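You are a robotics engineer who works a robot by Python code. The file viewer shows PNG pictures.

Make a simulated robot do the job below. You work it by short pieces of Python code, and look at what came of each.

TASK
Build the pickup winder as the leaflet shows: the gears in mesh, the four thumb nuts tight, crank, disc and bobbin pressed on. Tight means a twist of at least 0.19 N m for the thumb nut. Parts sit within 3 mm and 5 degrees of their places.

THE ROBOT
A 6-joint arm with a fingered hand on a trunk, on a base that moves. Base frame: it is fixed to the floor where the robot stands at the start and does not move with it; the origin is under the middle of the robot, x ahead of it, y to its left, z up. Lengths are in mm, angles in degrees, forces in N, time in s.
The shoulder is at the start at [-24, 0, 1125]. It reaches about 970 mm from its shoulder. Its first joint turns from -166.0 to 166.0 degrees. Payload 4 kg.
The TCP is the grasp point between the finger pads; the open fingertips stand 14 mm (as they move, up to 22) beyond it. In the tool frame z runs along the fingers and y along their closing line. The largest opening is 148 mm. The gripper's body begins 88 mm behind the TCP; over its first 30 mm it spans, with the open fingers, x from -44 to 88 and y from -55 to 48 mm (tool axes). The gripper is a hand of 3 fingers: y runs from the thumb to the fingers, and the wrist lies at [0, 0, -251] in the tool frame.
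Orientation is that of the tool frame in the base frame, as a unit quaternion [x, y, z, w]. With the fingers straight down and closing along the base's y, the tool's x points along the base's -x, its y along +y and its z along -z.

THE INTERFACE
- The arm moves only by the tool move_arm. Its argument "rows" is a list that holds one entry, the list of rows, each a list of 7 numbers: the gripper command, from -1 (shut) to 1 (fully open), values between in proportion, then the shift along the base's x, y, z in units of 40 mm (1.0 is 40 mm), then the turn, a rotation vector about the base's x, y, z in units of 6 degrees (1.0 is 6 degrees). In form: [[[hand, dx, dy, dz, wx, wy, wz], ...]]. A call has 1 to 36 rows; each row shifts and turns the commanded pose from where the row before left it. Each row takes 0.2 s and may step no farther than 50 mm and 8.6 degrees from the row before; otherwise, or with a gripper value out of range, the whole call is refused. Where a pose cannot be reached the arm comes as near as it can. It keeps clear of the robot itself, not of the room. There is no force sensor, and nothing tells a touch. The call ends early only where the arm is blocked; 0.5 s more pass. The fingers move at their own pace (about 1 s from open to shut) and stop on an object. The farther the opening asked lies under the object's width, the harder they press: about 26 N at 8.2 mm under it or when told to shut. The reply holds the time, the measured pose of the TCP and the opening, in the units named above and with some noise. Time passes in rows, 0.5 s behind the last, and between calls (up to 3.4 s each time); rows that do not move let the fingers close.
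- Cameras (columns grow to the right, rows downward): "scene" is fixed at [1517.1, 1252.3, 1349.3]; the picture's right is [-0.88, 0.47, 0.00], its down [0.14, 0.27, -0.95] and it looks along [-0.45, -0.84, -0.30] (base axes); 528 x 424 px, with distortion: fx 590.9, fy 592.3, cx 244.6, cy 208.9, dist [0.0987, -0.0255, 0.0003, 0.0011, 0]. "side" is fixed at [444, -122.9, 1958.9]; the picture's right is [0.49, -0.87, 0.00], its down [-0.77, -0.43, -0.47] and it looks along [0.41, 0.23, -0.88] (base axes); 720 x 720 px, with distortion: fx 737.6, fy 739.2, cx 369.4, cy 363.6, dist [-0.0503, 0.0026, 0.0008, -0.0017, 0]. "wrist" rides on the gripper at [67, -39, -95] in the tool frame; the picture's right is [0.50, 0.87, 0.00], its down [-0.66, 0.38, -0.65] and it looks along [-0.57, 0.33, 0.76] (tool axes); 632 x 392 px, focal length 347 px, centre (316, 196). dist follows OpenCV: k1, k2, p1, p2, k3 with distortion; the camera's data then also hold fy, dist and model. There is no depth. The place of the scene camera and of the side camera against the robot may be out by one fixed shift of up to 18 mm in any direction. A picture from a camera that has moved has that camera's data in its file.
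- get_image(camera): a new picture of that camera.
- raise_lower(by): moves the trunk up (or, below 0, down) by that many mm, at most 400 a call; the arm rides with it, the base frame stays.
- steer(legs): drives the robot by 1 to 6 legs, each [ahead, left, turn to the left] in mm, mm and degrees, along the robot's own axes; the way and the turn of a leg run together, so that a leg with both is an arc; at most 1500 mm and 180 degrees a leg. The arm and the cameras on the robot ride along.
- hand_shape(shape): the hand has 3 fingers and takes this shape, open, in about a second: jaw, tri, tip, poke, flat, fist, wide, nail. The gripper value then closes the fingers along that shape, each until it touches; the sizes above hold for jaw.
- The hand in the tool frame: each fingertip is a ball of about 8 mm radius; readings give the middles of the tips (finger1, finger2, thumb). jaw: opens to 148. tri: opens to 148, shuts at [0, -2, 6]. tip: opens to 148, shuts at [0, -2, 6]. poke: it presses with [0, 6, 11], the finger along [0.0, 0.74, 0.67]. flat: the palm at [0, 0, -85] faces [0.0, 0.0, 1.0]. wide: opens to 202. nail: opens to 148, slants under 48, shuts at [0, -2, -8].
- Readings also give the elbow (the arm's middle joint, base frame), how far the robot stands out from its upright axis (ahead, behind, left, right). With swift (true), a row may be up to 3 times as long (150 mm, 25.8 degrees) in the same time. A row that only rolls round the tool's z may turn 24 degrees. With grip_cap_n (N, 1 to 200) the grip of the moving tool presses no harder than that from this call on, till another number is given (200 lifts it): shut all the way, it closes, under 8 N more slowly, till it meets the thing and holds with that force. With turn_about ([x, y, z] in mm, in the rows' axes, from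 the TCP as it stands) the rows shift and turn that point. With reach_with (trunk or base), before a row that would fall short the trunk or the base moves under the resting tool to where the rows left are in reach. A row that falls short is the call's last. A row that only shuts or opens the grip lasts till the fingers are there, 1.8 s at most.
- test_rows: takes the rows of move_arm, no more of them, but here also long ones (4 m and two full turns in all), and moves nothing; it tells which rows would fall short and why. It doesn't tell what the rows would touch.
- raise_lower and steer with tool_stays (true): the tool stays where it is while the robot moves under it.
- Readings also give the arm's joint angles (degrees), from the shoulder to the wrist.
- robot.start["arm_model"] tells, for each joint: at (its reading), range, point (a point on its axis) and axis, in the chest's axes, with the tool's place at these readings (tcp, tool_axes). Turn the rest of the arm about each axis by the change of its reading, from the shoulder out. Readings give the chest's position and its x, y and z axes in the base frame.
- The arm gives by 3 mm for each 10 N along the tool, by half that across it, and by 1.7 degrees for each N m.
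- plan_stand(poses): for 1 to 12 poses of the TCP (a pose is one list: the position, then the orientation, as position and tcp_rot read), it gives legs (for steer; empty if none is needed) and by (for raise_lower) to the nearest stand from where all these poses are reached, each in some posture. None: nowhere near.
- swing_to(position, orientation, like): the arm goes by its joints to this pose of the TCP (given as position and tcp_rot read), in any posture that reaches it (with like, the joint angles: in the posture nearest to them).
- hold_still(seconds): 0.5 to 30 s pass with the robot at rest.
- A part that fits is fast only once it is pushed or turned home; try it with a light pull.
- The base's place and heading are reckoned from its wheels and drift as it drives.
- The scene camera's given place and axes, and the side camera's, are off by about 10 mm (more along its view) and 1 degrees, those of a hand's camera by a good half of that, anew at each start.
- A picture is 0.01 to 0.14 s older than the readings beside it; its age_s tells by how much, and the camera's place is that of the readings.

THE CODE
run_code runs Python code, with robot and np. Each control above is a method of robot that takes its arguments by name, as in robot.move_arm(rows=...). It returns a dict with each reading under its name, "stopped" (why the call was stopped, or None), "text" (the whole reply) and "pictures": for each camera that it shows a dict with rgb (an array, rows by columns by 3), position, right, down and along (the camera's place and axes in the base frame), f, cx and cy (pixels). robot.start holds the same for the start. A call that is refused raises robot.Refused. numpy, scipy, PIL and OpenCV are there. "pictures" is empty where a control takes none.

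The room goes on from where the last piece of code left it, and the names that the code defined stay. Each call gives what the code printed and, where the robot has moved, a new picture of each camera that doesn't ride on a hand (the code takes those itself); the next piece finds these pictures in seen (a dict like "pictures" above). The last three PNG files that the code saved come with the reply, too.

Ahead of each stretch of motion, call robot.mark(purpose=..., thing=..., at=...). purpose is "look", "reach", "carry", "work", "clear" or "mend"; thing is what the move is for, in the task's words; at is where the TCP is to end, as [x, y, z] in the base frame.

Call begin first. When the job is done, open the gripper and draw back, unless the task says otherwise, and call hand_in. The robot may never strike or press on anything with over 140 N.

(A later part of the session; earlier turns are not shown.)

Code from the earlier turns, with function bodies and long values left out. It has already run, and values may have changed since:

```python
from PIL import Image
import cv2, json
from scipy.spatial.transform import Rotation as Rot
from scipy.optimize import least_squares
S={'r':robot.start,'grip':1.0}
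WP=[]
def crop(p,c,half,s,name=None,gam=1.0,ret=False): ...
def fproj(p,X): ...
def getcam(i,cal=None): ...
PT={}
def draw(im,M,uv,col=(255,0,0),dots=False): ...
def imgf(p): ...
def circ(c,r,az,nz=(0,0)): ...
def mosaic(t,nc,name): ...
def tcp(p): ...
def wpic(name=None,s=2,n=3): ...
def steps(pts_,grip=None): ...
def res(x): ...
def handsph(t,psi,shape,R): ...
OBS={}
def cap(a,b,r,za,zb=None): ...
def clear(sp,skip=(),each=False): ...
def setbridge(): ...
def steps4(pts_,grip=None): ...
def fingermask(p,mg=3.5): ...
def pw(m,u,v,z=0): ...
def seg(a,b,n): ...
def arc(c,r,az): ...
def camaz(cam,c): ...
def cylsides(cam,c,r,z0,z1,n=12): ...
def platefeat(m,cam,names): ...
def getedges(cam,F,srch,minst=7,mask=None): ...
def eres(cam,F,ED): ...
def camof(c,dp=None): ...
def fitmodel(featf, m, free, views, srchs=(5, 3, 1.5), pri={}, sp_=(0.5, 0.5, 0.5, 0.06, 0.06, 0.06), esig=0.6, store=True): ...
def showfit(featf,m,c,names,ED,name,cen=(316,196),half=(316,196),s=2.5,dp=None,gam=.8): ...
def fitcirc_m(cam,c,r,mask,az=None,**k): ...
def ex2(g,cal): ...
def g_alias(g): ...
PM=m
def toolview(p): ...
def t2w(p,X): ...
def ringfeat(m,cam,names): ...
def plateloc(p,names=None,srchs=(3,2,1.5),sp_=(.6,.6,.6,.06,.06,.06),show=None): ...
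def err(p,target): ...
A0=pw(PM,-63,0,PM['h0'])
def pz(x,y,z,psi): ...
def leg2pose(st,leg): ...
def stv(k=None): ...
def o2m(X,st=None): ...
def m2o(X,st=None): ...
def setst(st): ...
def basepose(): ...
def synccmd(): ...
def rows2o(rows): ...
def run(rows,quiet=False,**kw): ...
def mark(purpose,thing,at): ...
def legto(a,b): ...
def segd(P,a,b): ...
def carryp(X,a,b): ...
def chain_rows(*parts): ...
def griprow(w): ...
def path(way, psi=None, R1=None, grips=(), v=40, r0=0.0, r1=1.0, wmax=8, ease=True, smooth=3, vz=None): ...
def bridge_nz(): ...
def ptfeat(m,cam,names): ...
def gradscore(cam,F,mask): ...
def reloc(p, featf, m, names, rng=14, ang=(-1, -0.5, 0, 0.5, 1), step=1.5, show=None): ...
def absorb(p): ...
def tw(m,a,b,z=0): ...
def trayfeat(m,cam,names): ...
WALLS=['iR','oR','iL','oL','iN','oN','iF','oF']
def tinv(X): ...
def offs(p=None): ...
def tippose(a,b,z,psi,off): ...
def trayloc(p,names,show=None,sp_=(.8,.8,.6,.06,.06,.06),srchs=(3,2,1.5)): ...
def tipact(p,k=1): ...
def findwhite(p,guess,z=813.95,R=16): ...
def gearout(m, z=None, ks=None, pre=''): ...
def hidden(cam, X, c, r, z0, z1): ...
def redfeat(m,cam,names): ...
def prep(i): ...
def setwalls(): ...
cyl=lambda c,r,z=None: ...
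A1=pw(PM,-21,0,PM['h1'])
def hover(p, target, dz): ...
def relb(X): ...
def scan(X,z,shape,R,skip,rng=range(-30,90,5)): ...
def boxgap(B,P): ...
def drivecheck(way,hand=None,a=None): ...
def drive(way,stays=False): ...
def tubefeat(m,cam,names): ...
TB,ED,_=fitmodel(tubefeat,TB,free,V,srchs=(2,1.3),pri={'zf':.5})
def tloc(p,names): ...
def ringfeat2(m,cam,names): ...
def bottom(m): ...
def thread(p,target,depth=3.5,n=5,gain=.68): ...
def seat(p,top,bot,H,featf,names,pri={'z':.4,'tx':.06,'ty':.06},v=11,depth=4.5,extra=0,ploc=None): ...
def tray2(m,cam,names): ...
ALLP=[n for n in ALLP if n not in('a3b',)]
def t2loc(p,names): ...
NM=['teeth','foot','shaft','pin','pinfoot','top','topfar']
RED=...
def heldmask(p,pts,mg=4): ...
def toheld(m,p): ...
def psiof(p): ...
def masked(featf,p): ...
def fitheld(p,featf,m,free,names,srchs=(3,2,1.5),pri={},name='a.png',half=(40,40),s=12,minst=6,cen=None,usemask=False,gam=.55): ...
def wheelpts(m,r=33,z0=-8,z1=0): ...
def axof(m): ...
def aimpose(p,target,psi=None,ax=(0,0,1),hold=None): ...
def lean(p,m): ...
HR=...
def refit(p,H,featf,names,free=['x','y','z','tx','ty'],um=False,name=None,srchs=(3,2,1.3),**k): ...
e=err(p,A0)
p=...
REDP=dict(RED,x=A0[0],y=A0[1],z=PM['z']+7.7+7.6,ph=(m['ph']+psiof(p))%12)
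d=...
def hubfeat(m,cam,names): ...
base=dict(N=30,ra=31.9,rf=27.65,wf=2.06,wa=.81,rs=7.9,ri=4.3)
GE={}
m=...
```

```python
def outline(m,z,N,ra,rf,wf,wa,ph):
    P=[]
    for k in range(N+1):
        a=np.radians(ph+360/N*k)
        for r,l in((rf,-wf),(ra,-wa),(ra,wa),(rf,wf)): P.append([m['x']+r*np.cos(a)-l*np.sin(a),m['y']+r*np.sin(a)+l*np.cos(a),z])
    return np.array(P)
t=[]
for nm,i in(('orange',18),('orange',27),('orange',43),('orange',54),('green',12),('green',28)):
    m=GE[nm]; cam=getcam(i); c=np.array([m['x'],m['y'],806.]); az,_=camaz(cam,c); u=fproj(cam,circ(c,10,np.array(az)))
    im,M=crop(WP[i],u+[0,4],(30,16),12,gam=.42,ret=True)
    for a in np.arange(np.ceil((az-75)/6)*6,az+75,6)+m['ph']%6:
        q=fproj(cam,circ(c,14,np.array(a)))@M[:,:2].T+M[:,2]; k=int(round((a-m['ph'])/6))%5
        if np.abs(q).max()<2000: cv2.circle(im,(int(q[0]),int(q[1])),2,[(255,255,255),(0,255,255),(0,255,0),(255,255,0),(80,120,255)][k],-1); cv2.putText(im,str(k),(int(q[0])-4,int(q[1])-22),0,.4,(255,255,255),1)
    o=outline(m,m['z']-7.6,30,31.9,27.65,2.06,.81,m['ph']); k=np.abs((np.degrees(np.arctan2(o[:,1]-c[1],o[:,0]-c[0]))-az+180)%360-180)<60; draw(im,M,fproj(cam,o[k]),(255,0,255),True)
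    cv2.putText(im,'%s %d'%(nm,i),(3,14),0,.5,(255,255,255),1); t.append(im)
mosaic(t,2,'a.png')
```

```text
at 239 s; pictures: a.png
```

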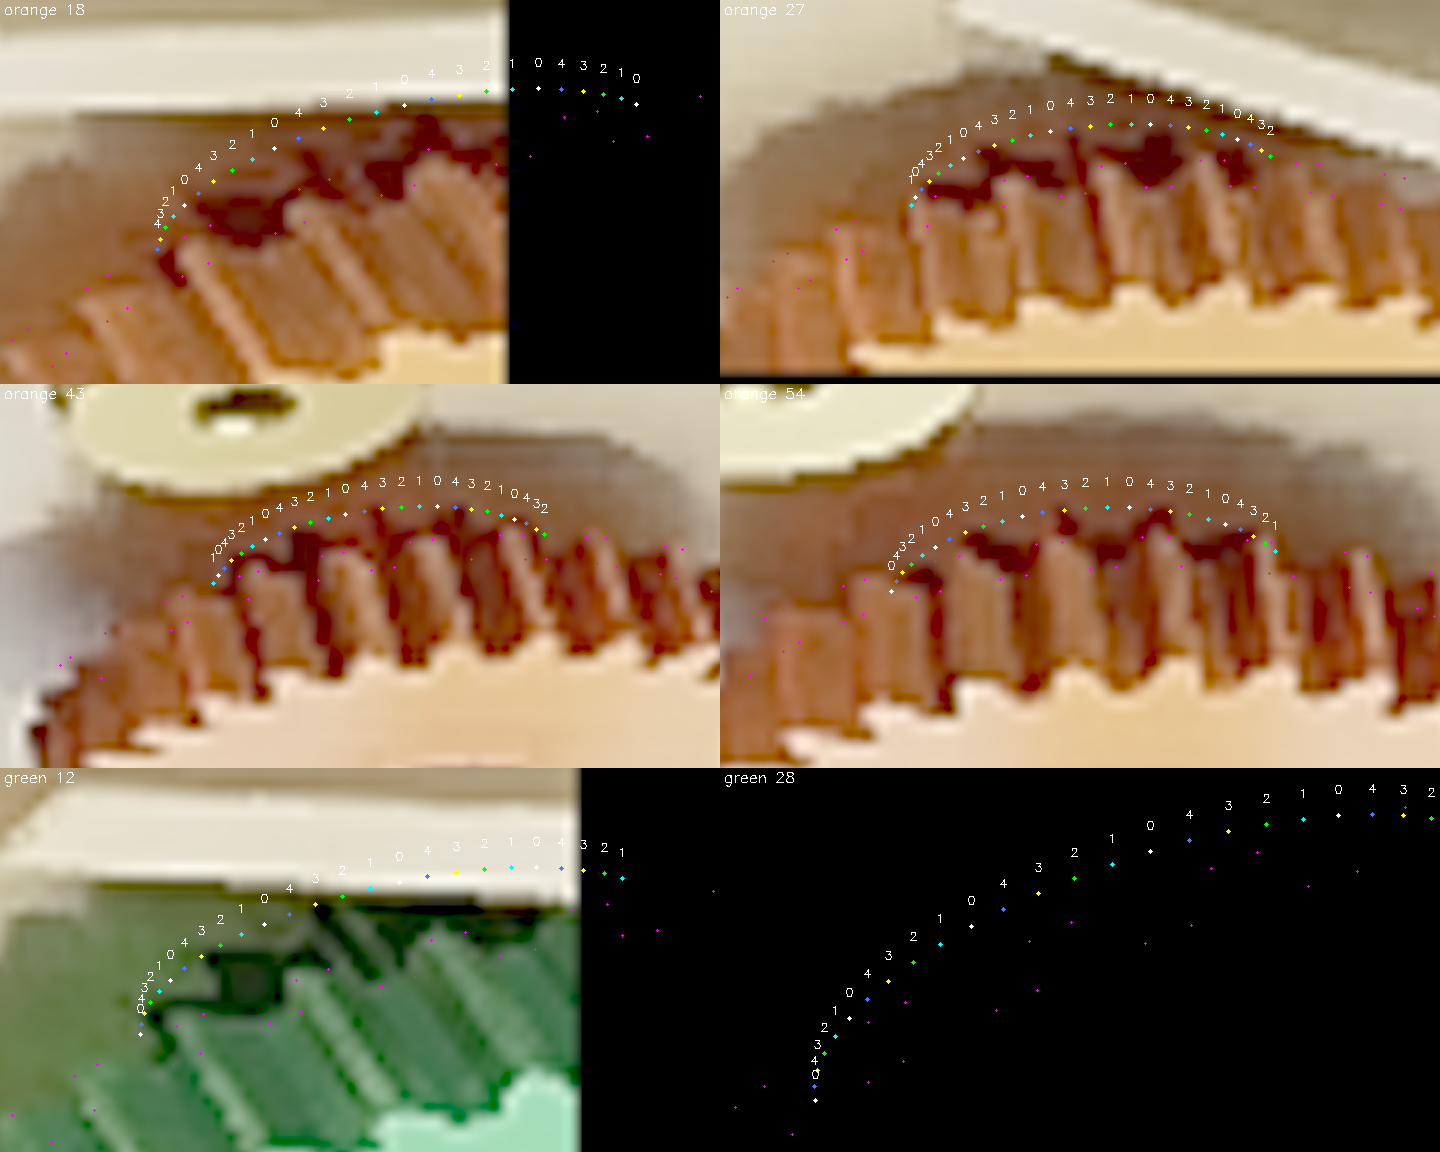

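```python
GE['orange']['pin']=23.; GE['green']['pin']=17.7
c=S['cp'].copy()
mark('clear','red gear',(606,222,930))
run(chain_rows(lambda:griprow(25),lambda:path([[c[0]-.5,c[1],895],[c[0]-.5,c[1],912],[606,222,930]],psi=18,r0=.5,v=28)))
p=wpic('b.png'); plateloc(p)
REDP,ED,_=fitmodel(redfeat,dict(REDP),['x','y','z','ph'],{p['id']:['teeth','foot','shaft']},srchs=(2.5,1.5,1.2),sp_=(.01,)*3+(.001,)*3,store=False) if False else (REDP,None,None)
def fitworld(p,featf,m,free,names,srchs=(2.5,1.5,1.2),pri={},name=None,half=(90,90),s=5,minst=6,mask=True):
    cam=camof(p['id']); m=dict(m); m0=dict(m)
    for sr in srchs:
        ED=getedges(cam,featf(m,cam,names),sr,minst,fingermask(p) if mask else None)
        def f(x):
            mm=dict(m); mm.update(zip(free,x)); e=eres(cam,featf(mm,cam,names),ED)/.35
            return np.r_[np.sign(e)*np.sqrt(np.log1p(e*e)),[(mm[k]-m0[k])/pri.get(k,3.) for k in free]]
        s_=least_squares(f,[m[k] for k in free]); m.update(zip(free,s_.x))
    e=eres(cam,featf(m,cam,names),ED); print('fit',{k:round(float(m[k]),2) for k in free},'n',len(e),'med %.2f'%np.median(np.abs(e)))
    if name: showfit(featf,m,p['id'],names,ED,name,fproj(cam,[m['x'],m['y'],m['z']]),half,s)
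    return m
def findph(p,m):
    cam=prep(p['id']); P=360/m['N']; phs=np.arange(0,P,P/24); sc=[gradscore(cam,{'t':gearout(dict(m,ph=a))},fingermask(p)) for a in phs]; a=phs[int(np.argmax(sc))]
    return dict(m,ph=m['ph']+(a-m['ph']+P/2)%P-P/2)
REDP=fitworld(p,redfeat,findph(p,REDP),['x','y','z','ph'],['teeth','foot','shaft'],name='a.png'); print(A0,PM['z']+15.3)
drivecheck([(278,-480,53),(620,-594,53)])
```

```text
t 241.7 pos [615.0, 220.0, 931.6] yaw/tilt [17.95 -0.29 -0.39] w 24.9 j [-2.1, 42.4, 0.0, 72.8, -0.9, 57.2, -54.1] base [258.5, -257.9, 51.4]  
pic 91 tcp [605.62 222.35 931.09] cmd [606. 222. 930.]
91 n 210 med 0.17 dp [ 0.3   0.04 -0.28  0.01  0.02 -0.07]
fit {'x': 599.48, 'y': 230.97, 'z': 825.88, 'ph': 8.0} n 202 med 0.19
[598.78 230.85 866.7 ] 826.2907949466041
legs [[-160.0, -157.0, 1.0], [115.0, -342.0, 0.0]] box gaps bin/cart/table [[-28, 100, 144], [-5, 55, 186]] round cart 310 | hand-leaflet 142 hand ends [ 963. -106.  930.] min y -594
at 242 s; pictures: scene, side, b.png, a.png
```

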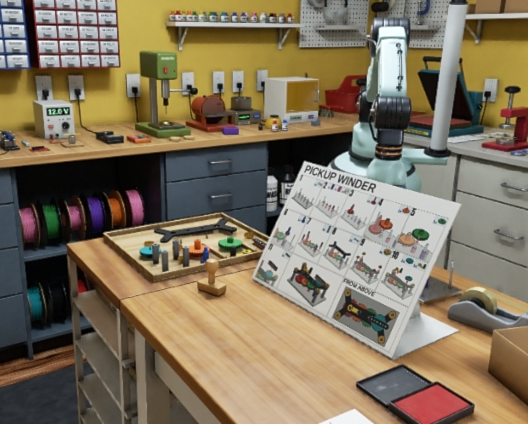

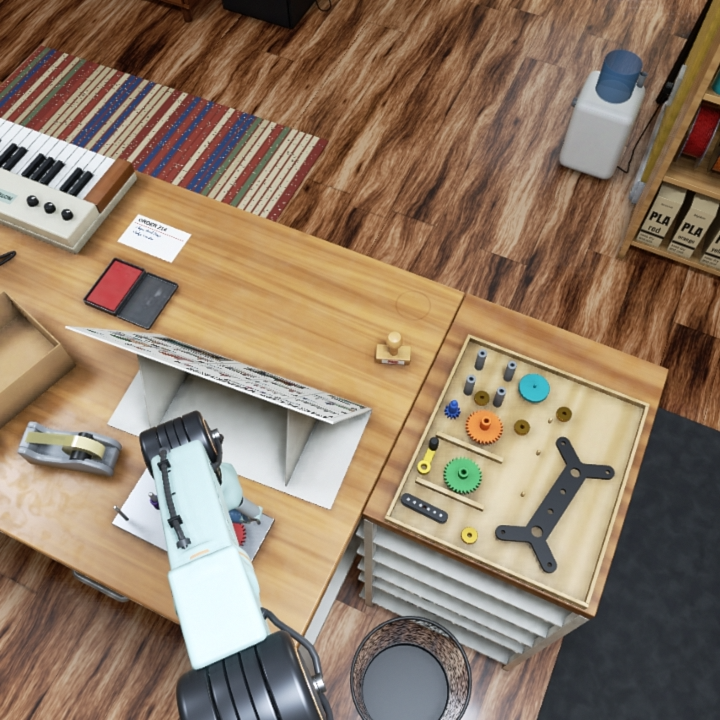

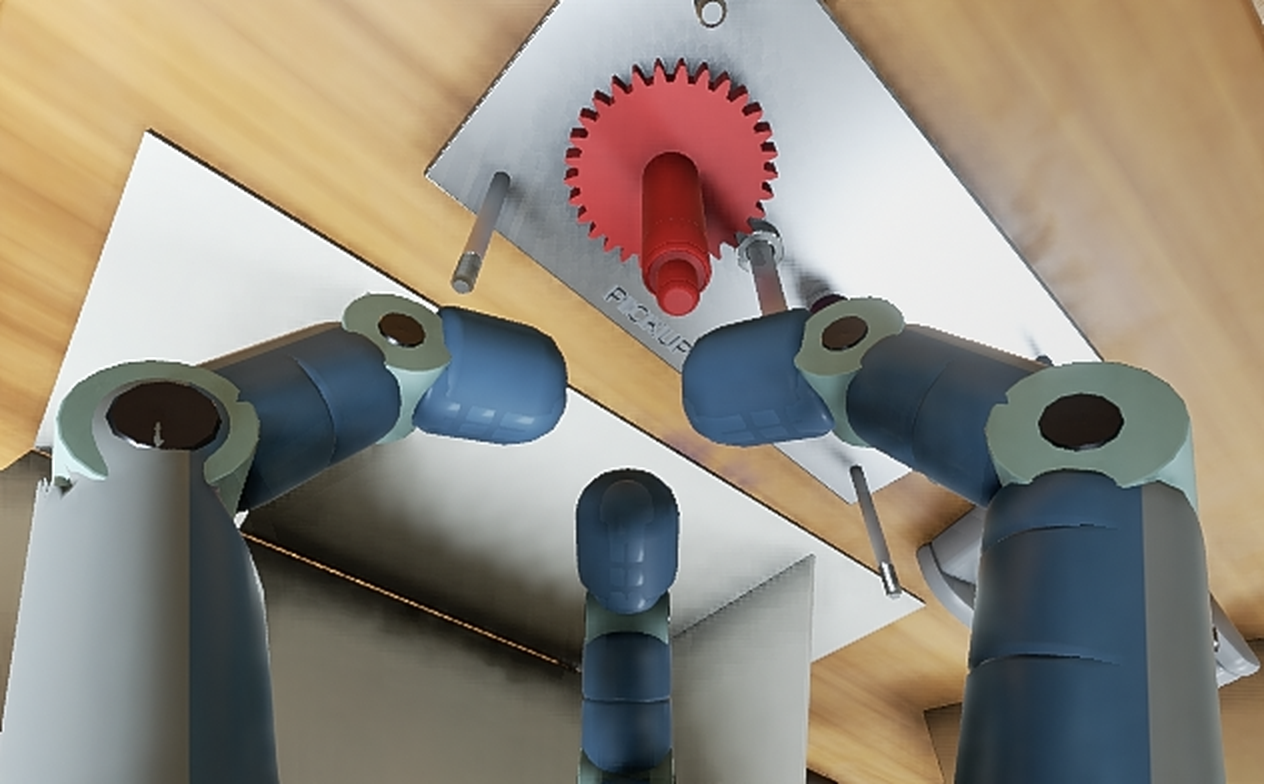

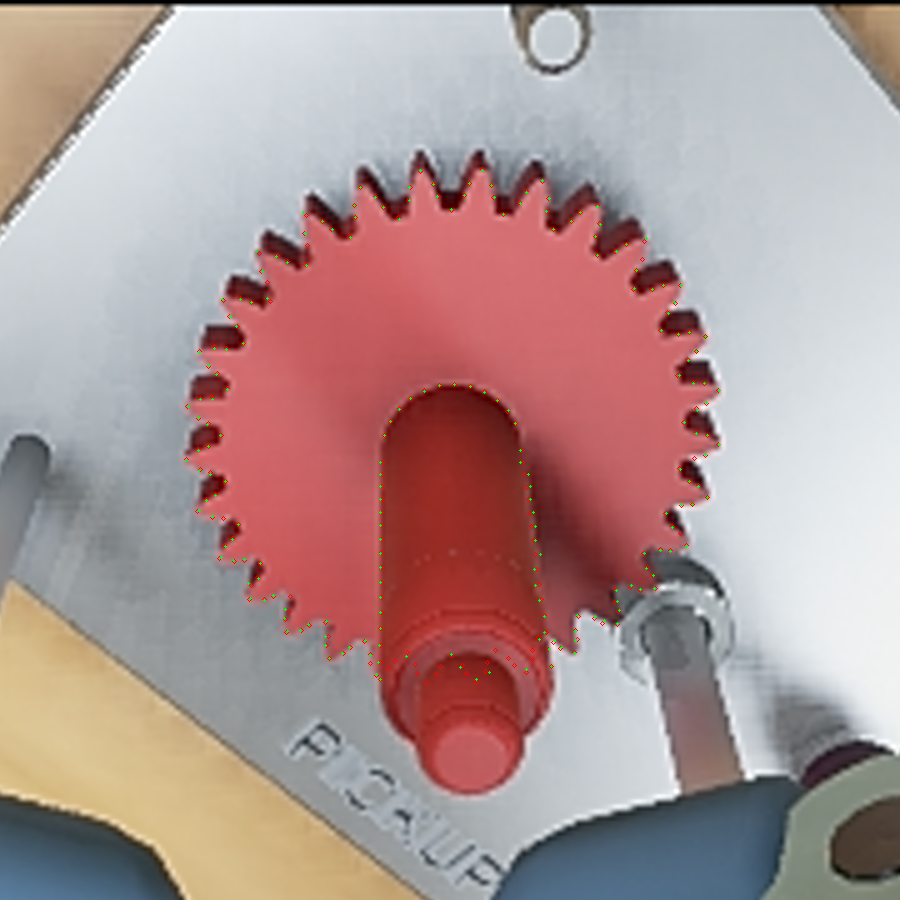

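```python
AL=PM['th']+90
def meshph(ph1): return (AL+180+30*(.5-((ph1-AL)/12)%1))%30
for n in('pink','purple','red'): OBS.pop(n,None)
OBS['redP']=[cyl(A0,31.9,826.2),cyl(A0,8.3,882.2),cyl(A0,4.9,893.3)]
OBS['orange']=[cyl(PT['orange'],32,823.5),cyl(PT['orange'],8.3)]; OBS['green']=[cyl(PT['green'],32,823.8),cyl(PT['green'],8.3)]
X=PT['orange']; scan(X,832,'nail',20,('orange',),range(-5,45,6)); print(); scan(A1,845,'nail',18,('ax1',),range(30,50,3))
print(meshph(REDP['ph']),GE['orange']['ph']+23)
mark('reach','orange gear',(X[0],X[1],832))
drive([(278,-480,53),(620,-596,53)])
p=wpic()
def tray3(m,cam,names):
    F={}
    for n in names:
        if n.split('.')[0] in GE: k,w=n.split('.'); F[n]=hubfeat(GE[k],cam,[w])[w]
        else: F.update(tubefeat(TB,cam,[n]))
    return F
T3=WALLS+['bFR','bFL','bF','bs1','bs2','nut2']+[k+':'+w for k in'abcd' for w in'ois']+[k+'.'+w for k in('orange','green') for w in('teeth','foot','top','hole')]
reloc(p,tray3,{},T3,rng=9,show='a.png')
```

```text
-5 {'post d': 8.0, 'post c': 17.7, 'nut4': 18.6, 'nut2': 30.3}
1 {'post d': 12.7, 'post c': 14.1, 'nut4': 18.6, 'nut2': 27.7}
7 {'post c': 11.5, 'post d': 17.4, 'nut4': 18.9, 'nut2': 25.6}
13 {'post c': 10.1, 'nut4': 19.5, 'post d': 22.2, 'nut2': 24.1}
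19 {'post c': 10.1, 'nut4': 20.5, 'blue': 21.8, 'nut2': 23.0}
25 {'post c': 11.6, 'blue': 17.8, 'nut4': 21.9, 'nut2': 22.4}
31 {'blue': 13.9, 'post c': 14.3, 'nut2': 22.3, 'green': 23.1}
37 {'blue': 9.7, 'post c': 17.9, 'nut2': 22.6, 'green': 23.1}
43 {'blue': 5.9, 'post c': 22.2, 'nut2': 23.5, 'green': 23.6}

30 {'redP': -0.3, 'ax0': 4.0, 'ax2': 10.0, 'sFR': 17.3}
33 {'redP': 1.8, 'ax0': 6.1, 'ax2': 8.3, 'sFR': 16.9}
36 {'redP': 3.8, 'ax2': 6.3, 'ax0': 8.1, 'sFR': 17.0}
39 {'ax2': 4.2, 'redP': 5.6, 'ax0': 9.9, 'sFR': 17.5}
42 {'ax2': 2.2, 'redP': 7.2, 'ax0': 11.5, 'sFR': 18.4}
45 {'ax2': 0.1, 'redP': 8.9, 'ax0': 13.2, 'sFR': 19.7}
48 {'ax2': -1.9, 'redP': 10.6, 'ax0': 14.9, 'sFR': 21.3}
26.229537921189944 23.909154974225356
legs [[-160.0, -157.0, 1.0], [113.0, -343.0, 0.0]] box gaps bin/cart/table [[-28, 100, 144], [-4, 56, 187]] round cart 312 | hand-leaflet 142 hand ends [ 963. -108.  930.] min y -596
t 247.0 pos [968.0, -113.3, 929.8] yaw/tilt [18.53 -0.28 -0.39] w 24.9 j [-2.1, 42.4, 0.0, 72.9, -0.9, 57.1, -54.2] base [613.8, -592.0, 51.9]  
base [ 608.02 -590.35   52.15] cp [ 960.12 -110.11  929.8 ] psi cmd [18.78 -0.    0.  ]
pic 92 tcp [ 959.72 -110.34  930.87] cmd [ 960.12 -110.11  929.8 ]
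92 n 653 med 0.23 dp [-0.14  0.91 -0.68  0.04  0.1  -0.36]
92 n 644 med 0.22 dp [-0.01  0.01 -0.71  0.05  0.1   0.  ]
st [-11.92   0.09   0.39] base [ 605.87 -593.15   52.29] tcp [ 956.27 -112.22  930.12] cmd [ 956.84 -112.08  929.8 ]
at 247 s; pictures: scene, side, a.png
```

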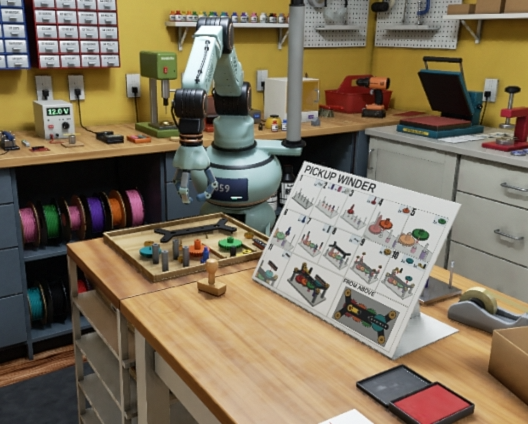

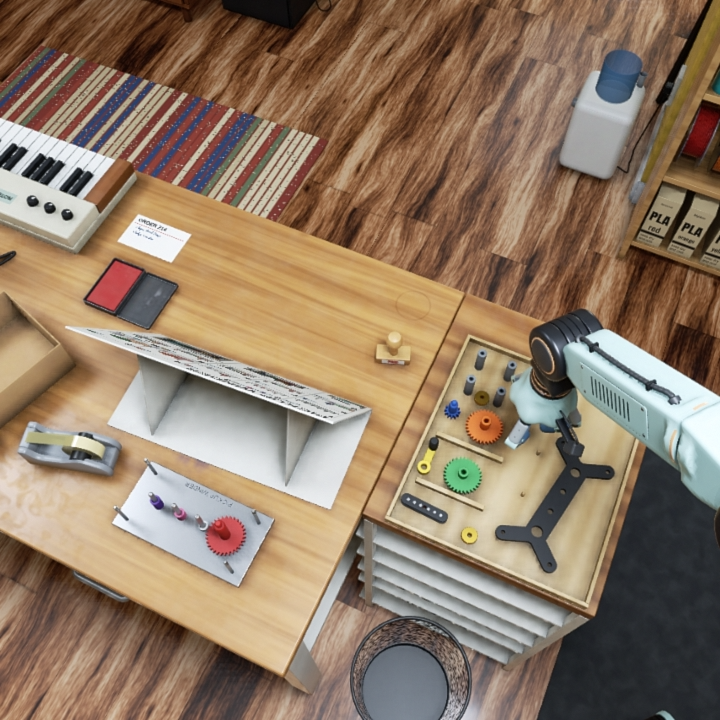

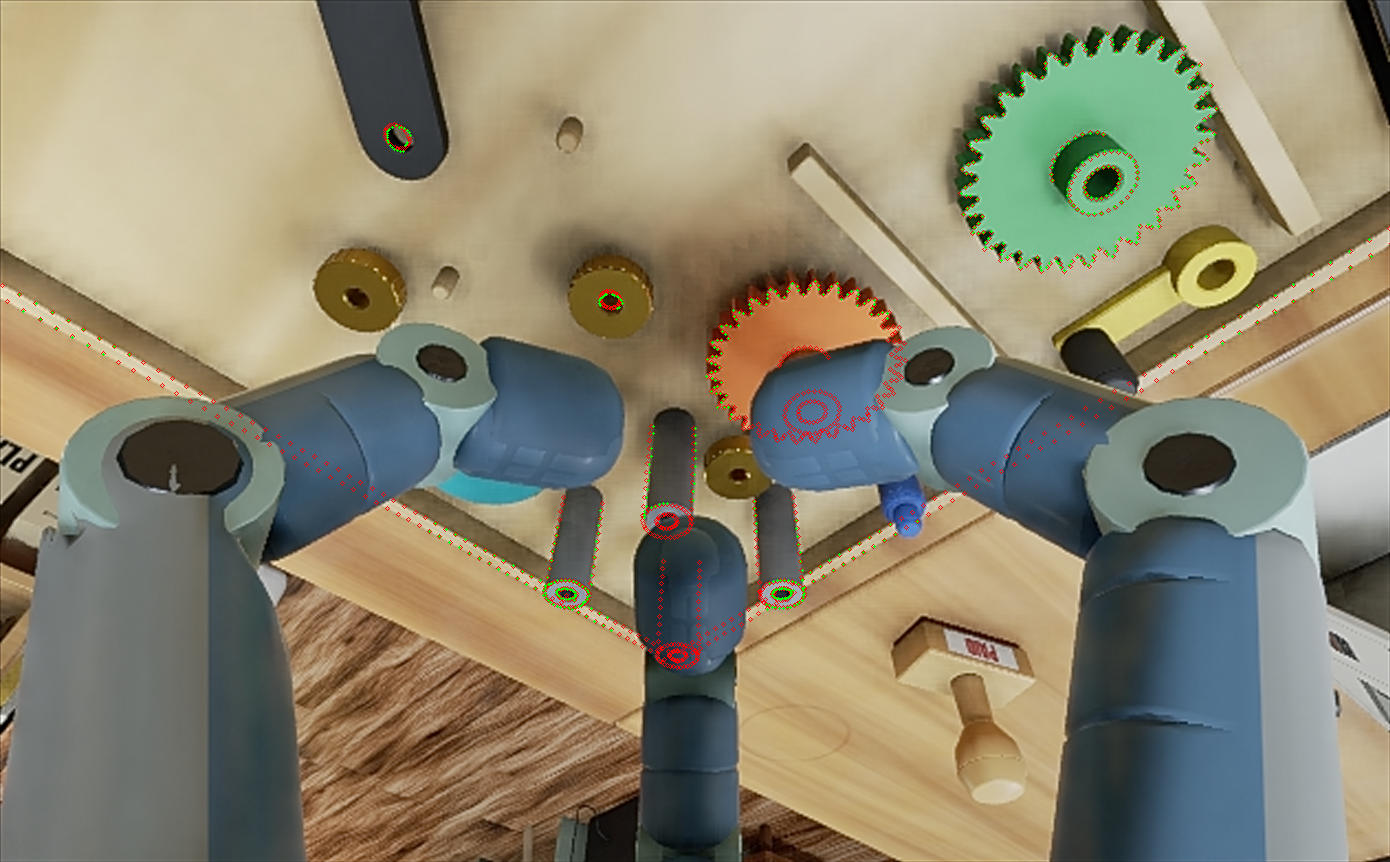

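```python
def t3loc(p,names=None): fitmodel(tray3,{},[],{p['id']:names or T3},srchs=(3,2,1.3),sp_=(.9,.9,.6,.06,.06,.06)); print('tcp',tcp(p)[0],'off',offs(p))
CEN=np.array([.8,0.,0])
def cerr(p,X): e=np.array(X)-t2w(p,CEN); print('centre error',e[:2].round(2)); return e
S['cp']=tcp(p)[0].copy(); X=PT['orange']; g=X-Rot.from_euler('z',36,degrees=True).apply(CEN)
run(path([[g[0]-1,g[1]-6,895],[g[0],g[1]-.6,872],[g[0],g[1]-.6,851]],psi=36,v=24,r1=.7))
p=wpic(); t3loc(p); e=cerr(p,X)
c=S['cp']+[.7*e[0],.7*e[1],0]
if np.hypot(*e[:2])<3:
    run(steps([[c[0],c[1],z] for z in(847,841,835.5,833)]))
    p=wpic('a.png'); t3loc(p); e=cerr(p,X); PG=p
```

```text
t 248.7 pos [980.5, -46.0, 851.2] yaw/tilt [35.75 -0.11 -0.4 ] w 24.9 j [-4.5, 60.3, 0.0, 50.1, -1.2, 61.8, -68.9] base [614.1, -592.1, 51.9]  
pic 93 tcp [969.22 -45.04 852.29] cmd [969.32 -45.   851.  ]
93 n 533 med 0.30 dp [-0.4  -0.74 -1.53 -0.02  0.03 -0.12]
tcp [968.93 -45.89 850.72] off [-0.4  -0.89 -0.28]
centre error [0.4  1.49]
t 249.9 pos [982.4, -44.6, 833.5] yaw/tilt [35.64 -0.08 -0.51] w 24.9 j [-4.5, 62.3, 0.0, 49.1, -1.2, 60.9, -68.8] base [614.1, -592.1, 51.9]  
pic 94 tcp [969.81 -44.21 834.33] cmd [969.6  -43.96 833.  ]
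94 n 444 med 0.38 dp [ 0.   -0.41 -0.9   0.05  0.06 -0.04]
tcp [969.77 -44.57 833.46] off [ 0.17 -0.6   0.46]
centre error [-0.45  0.16]
at 250 s; pictures: scene, side, a.png
```

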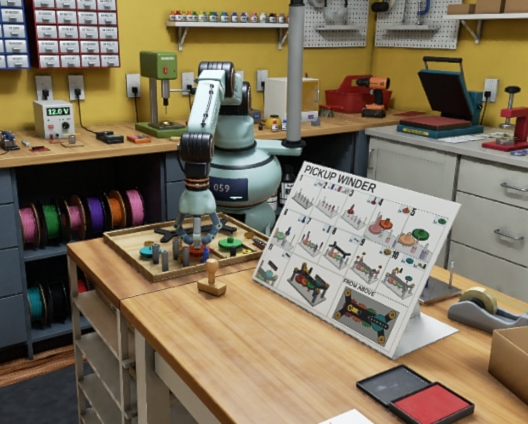

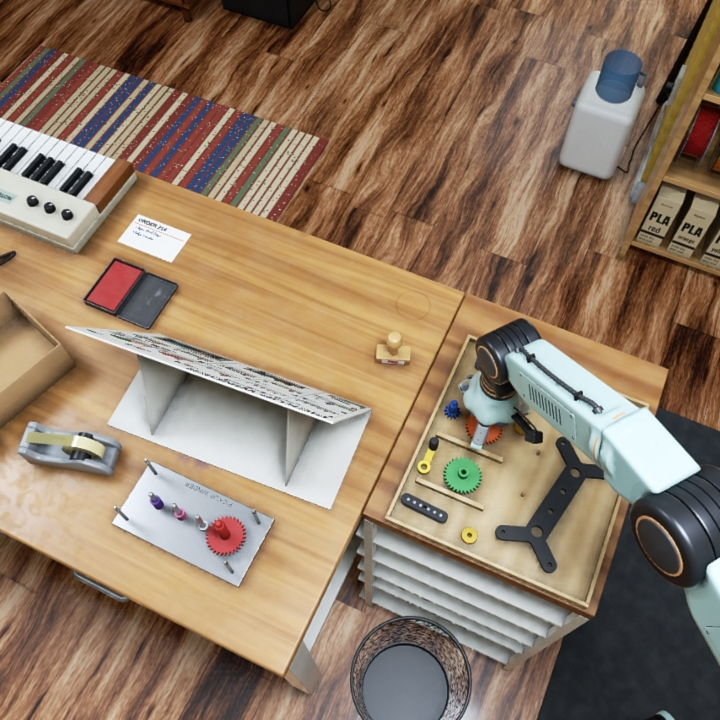

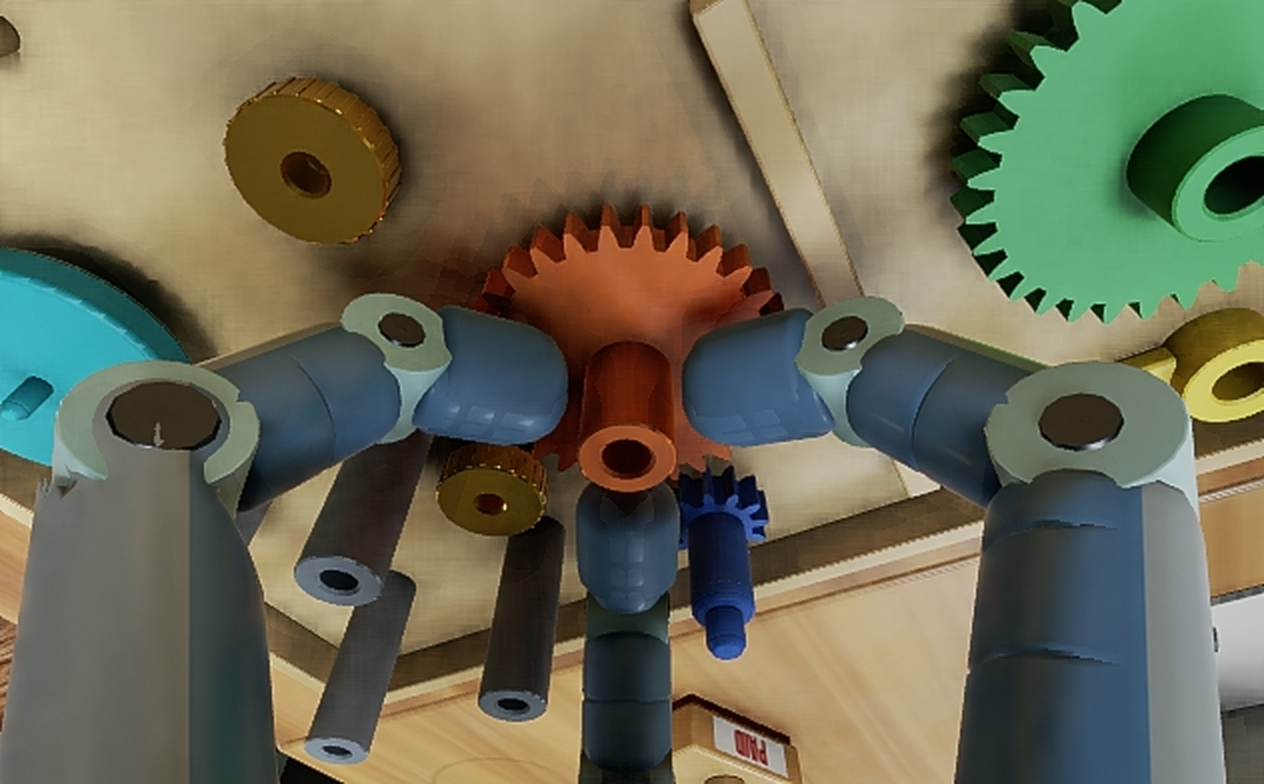

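```python
HN=['teeth','foot','topnear','topfar','hole']
HO0=toheld(GE['orange'],PG); HO0['H']=17.6
HO0=fitheld(PG,hubfeat,HO0,['x','y','z','ph'],HN,srchs=(2,1.3),pri={'z':.5},name=None,usemask=['teeth'])
run(griprow(None),grip_cap_n=12); print(S['r']['fingertips'])
mark('carry','orange gear',(595.4,272.7,846)); c=S['cp'].copy()
run(chain_rows(lambda:steps([c+[0,0,z] for z in(3,9,17,28)]),lambda:path([c+[0,0,70],[962,-60,935],[955,-78,948]],v=28)))
p=wpic(); print(S['r']['fingertips'])
HO=fitheld(p,hubfeat,HO0,['x','y','z','tx','ty','ph'],HN,srchs=(4,3,2,1.3),pri={'z':.5,'tx':.06,'ty':.06},name='a.png',half=(95,85),s=6,usemask=['teeth'])
drivecheck([(275,-480,53),(238,-235,53)])
```

```text
held {'x': 0.906, 'y': 0.518, 'z': -10.227, 'ph': -35.253} n 133 med 0.20
t 251.2 pos [982.3, -44.7, 833.4] yaw/tilt [35.64 -0.08 -0.51] w 13.5 j [-4.5, 62.3, 0.0, 49.1, -1.2, 60.8, -68.8] base [614.1, -592.1, 51.9]  
[[11.6, 6.9, -8.3], [-13.4, 6.9, -8.6], [-0.1, -14.1, -9.0]]
t 253.4 pos [968.4, -78.2, 949.8] yaw/tilt [35.75  0.03 -0.47] w 13.6 j [-4.0, 45.6, 0.0, 63.1, -1.1, 63.4, -69.4] base [614.1, -592.1, 51.9]  
pic 95 tcp [955.88 -77.75 950.18] cmd [955. -78. 948.]
[[11.8, 6.4, -8.2], [-13.4, 6.9, -8.6], [-0.1, -14.1, -9.0]]
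held {'x': 1.885, 'y': 0.464, 'z': -9.232, 'tx': -0.018, 'ty': 0.014, 'ph': -36.024} n 109 med 0.21
legs [[-111.0, 332.0, 1.0], [173.0, 177.0, 0.0]] box gaps bin/cart/table [[12, 76, 187], [-60, 105, 114]] round cart 330 | hand-leaflet 122 hand ends [580. 285. 948.] min y -593
at 253 s; pictures: scene, side, a.png
```

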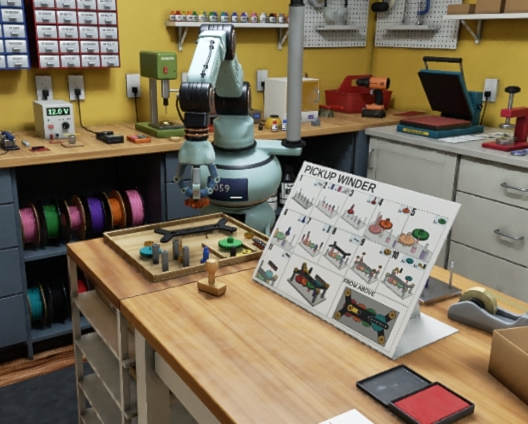

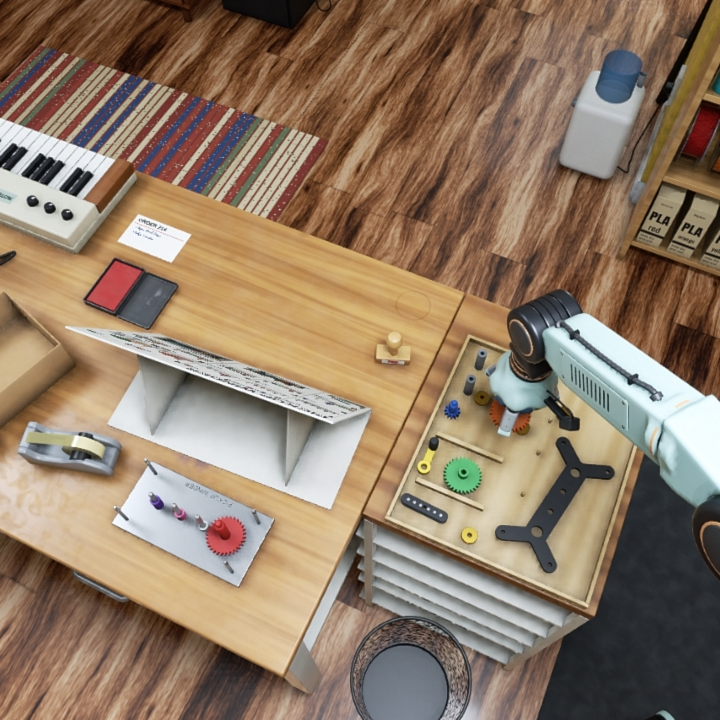

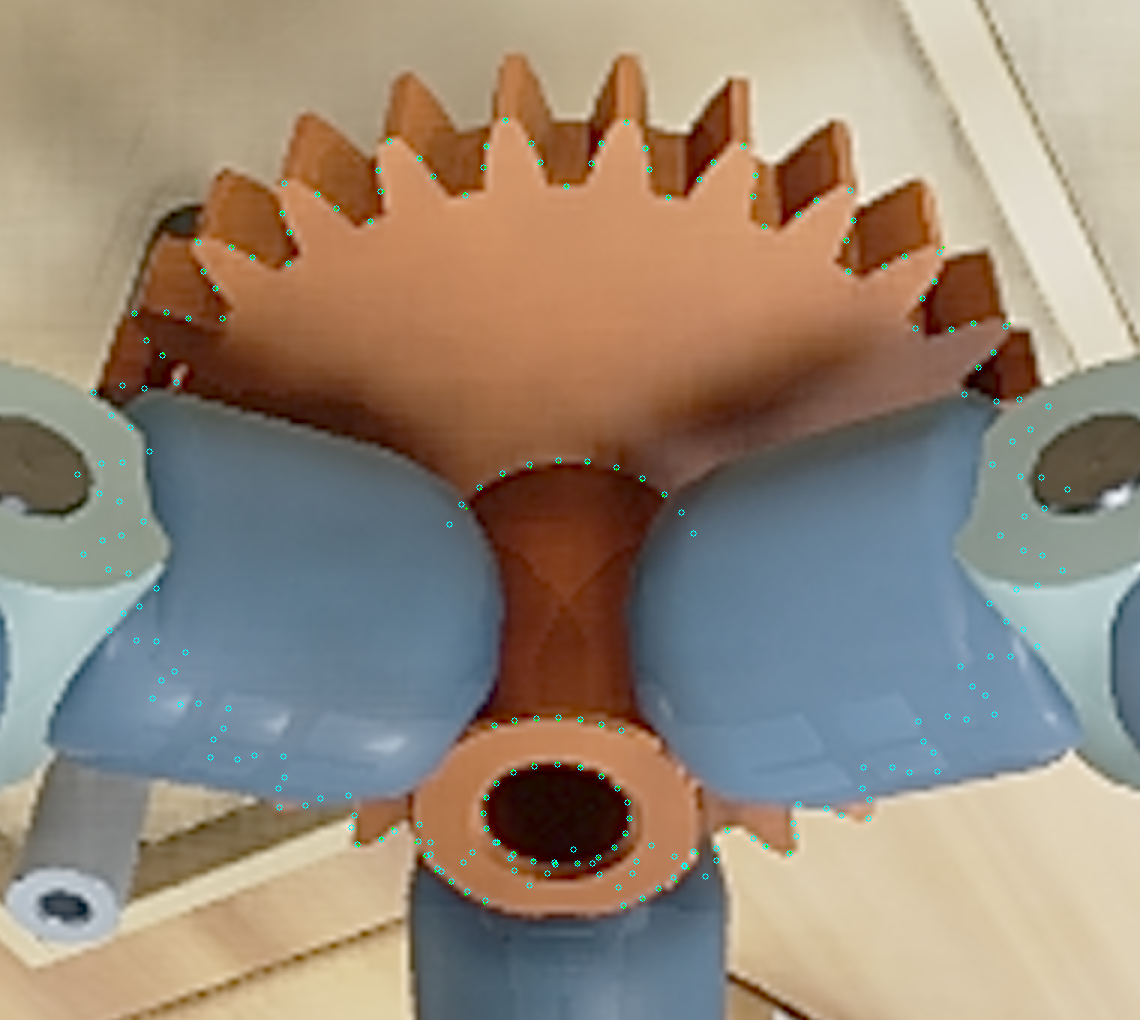

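```python
drive([(255,-480,54),(236,-250,53)])
p=wpic()
HF=['x','y','z','tx','ty','ph']
HO=refit(p,HO,hubfeat,HN,HF,['teeth']); HOLD=bottom(HO); heldmask(p,wheelpts(HO))
def asm(m,cam,names):
    F={}
    for n in names:
        if '.' in n:
            k,w=n.split('.'); F[n]=ASM[k][0](ASM[k][1],cam,[w])[w]
        else: F.update(platefeat(PM,cam,[n]))
    return F
ASM={'red':(redfeat,REDP)}
AN=[n for n in ALLP if n[:2]!='a0']
reloc(p,asm,{},AN,rng=12,show='a.png')
REDP=fitworld(p,redfeat,REDP,['x','y','z','ph'],['teeth','foot','shaft']); print(meshph(REDP['ph']),HO['ph']+23)
```

```text
legs [[-120.0, 349.0, 2.0], [174.0, 152.0, -1.0]] box gaps bin/cart/table [[14, 77, 190], [-50, 113, 128]] round cart 332 | hand-leaflet 123 hand ends [578. 270. 948.] min y -593
t 258.9 pos [597.9, 266.0, 950.0] yaw/tilt [36.25 -0.08 -0.51] w 13.5 j [-4.0, 45.7, 0.0, 62.8, -1.1, 63.7, -69.4] base [249.2, -253.3, 52.3]  
base [ 239.   -256.92   52.69] cp [584.19 264.72 950.  ] psi cmd [36.64  0.   -0.  ]
pic 96 tcp [582.93 264.5  950.23] cmd [584.19 264.72 950.  ]
held {'x': 2.126, 'y': 0.264, 'z': -9.167, 'tx': 0.013, 'ty': 0.007, 'ph': -35.629} n 105 med 0.19
96 n 104 med 0.20 dp [ 1.01 -0.15 -0.59 -0.01  0.06  0.41]
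96 n 101 med 0.16 dp [ 0.01 -0.   -0.6  -0.01  0.06  0.  ]
st [-12.71   1.05   0.3 ] base [ 237.82 -255.11   52.6 ] tcp [582.45 265.76 949.57] cmd [583.81 266.   950.  ]
fit {'x': 599.23, 'y': 230.73, 'z': 826.08, 'ph': 7.83} n 145 med 0.19
26.658928983878354 -12.628921906782928
at 259 s; pictures: scene, side, a.png
```

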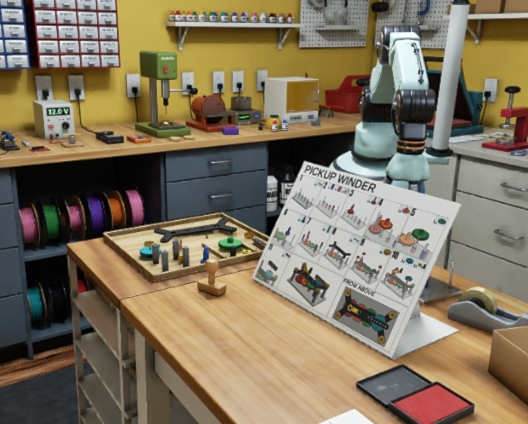

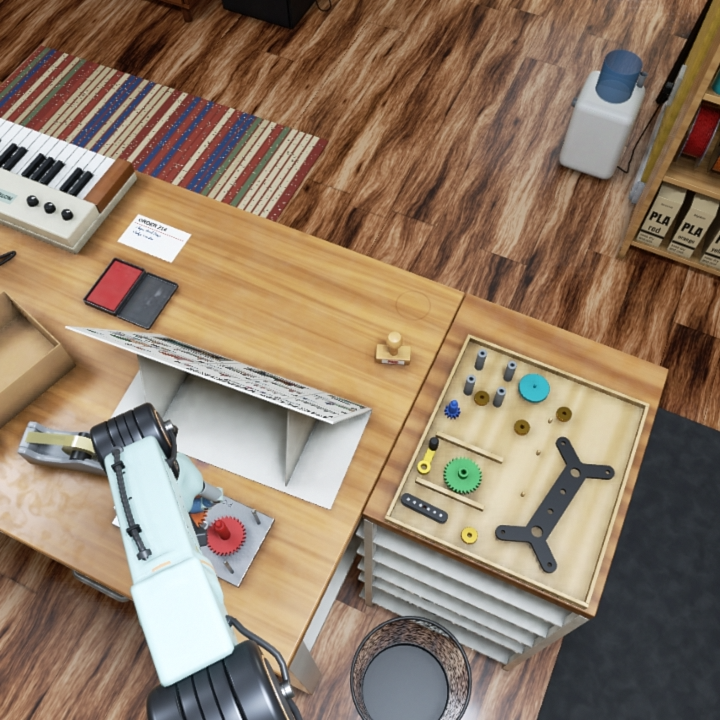

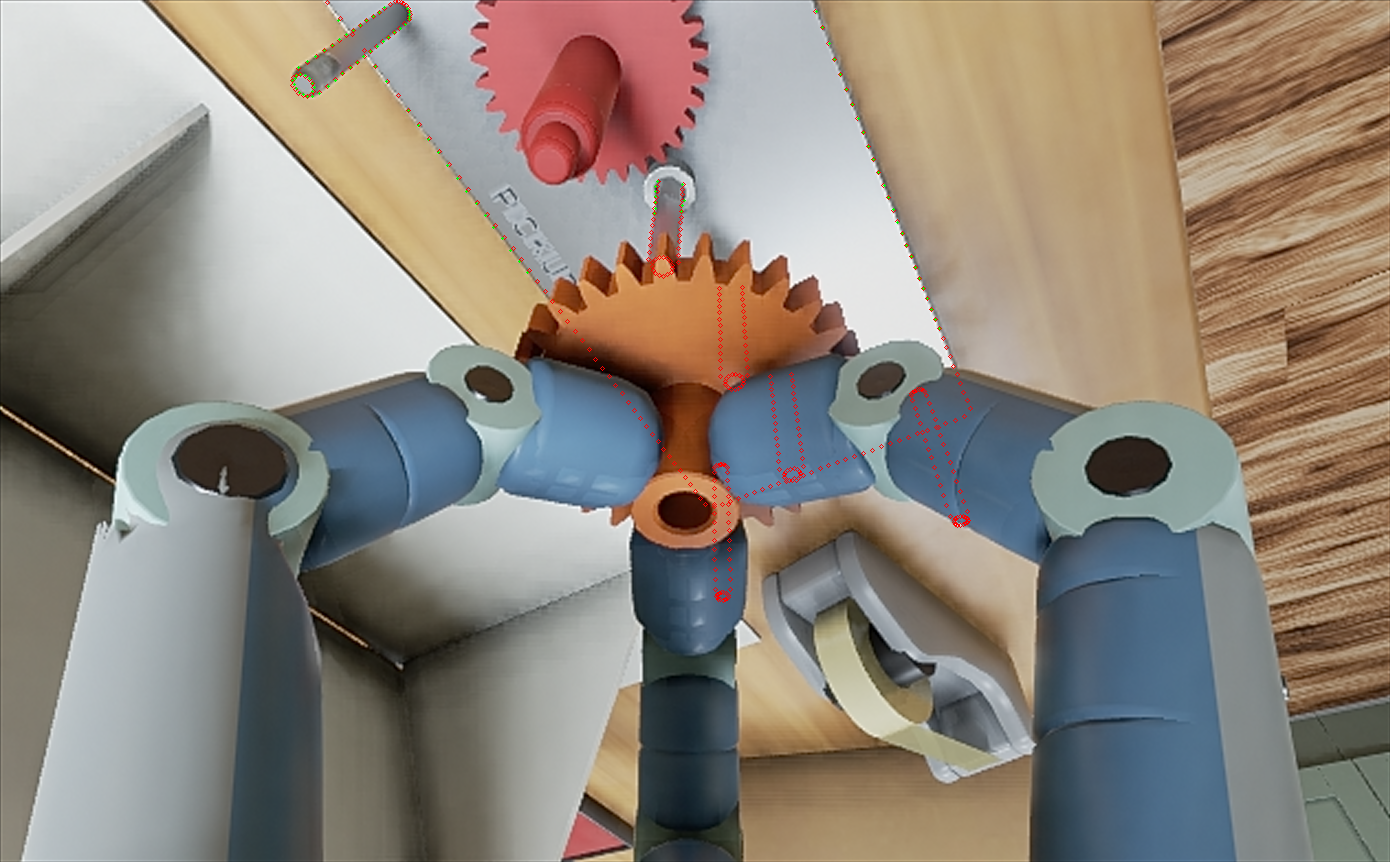

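```python
def hubfeat2(m,cam,names):
    F=hubfeat(m,cam,[n for n in names if n not in('tips',)])
    if 'tips' in names:   # lower tips of the near teeth
        c=np.array([m['x'],m['y'],m['z']]); az,_=camaz(cam,c); a=m['ph']+12*np.arange(30); a=a[np.abs((a-az+180)%360-180)<50]; nz=(m.get('tx',0),m.get('ty',0)); cb=c-np.array([-nz[0],-nz[1],1])*7.6
        F['tips']=(circ(cb,m['ra'],a,nz),circ(cb,m['ra'],a+.2,nz))
    return F
t=[]
for i in(94,95,96):
    q=WP[i]; m=fitheld(q,hubfeat2,dict(HO0 if i==94 else HO),HF,HN,srchs=(3,2,1.3,1.),pri={'z':2,'tx':.1,'ty':.1},name='t.png',half=(60,80),s=5,usemask=['teeth'],cen=(314,172)); print(bottom(m)); t.append(np.array(Image.open('t.png')))
mosaic(t,3,'a.png')
for i in(95,96):
    G=imgf(WP[i]).mean(2); print(i,[round(float(G[y,314]),0) for y in range(166,180)])
```

```text
held {'x': 0.864, 'y': 0.553, 'z': -10.274, 'tx': -0.007, 'ty': 0.004, 'ph': -35.128} n 129 med 0.19
[  0.75   0.62 -27.87]
held {'x': 1.843, 'y': 0.411, 'z': -9.132, 'tx': -0.017, 'ty': 0.013, 'ph': -36.073} n 111 med 0.21
[  1.54   0.64 -26.73]
held {'x': 2.078, 'y': 0.398, 'z': -9.022, 'tx': 0.017, 'ty': 0.016, 'ph': -35.312} n 99 med 0.18
[  2.38   0.68 -26.62]
95 [116.0, 110.0, 105.0, 102.0, 98.0, 98.0, 99.0, 108.0, 37.0, 41.0, 55.0, 56.0, 55.0, 58.0]
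96 [150.0, 147.0, 145.0, 143.0, 135.0, 136.0, 130.0, 128.0, 75.0, 97.0, 93.0, 98.0, 94.0, 92.0]
at 259 s; pictures: t.png, a.png
```

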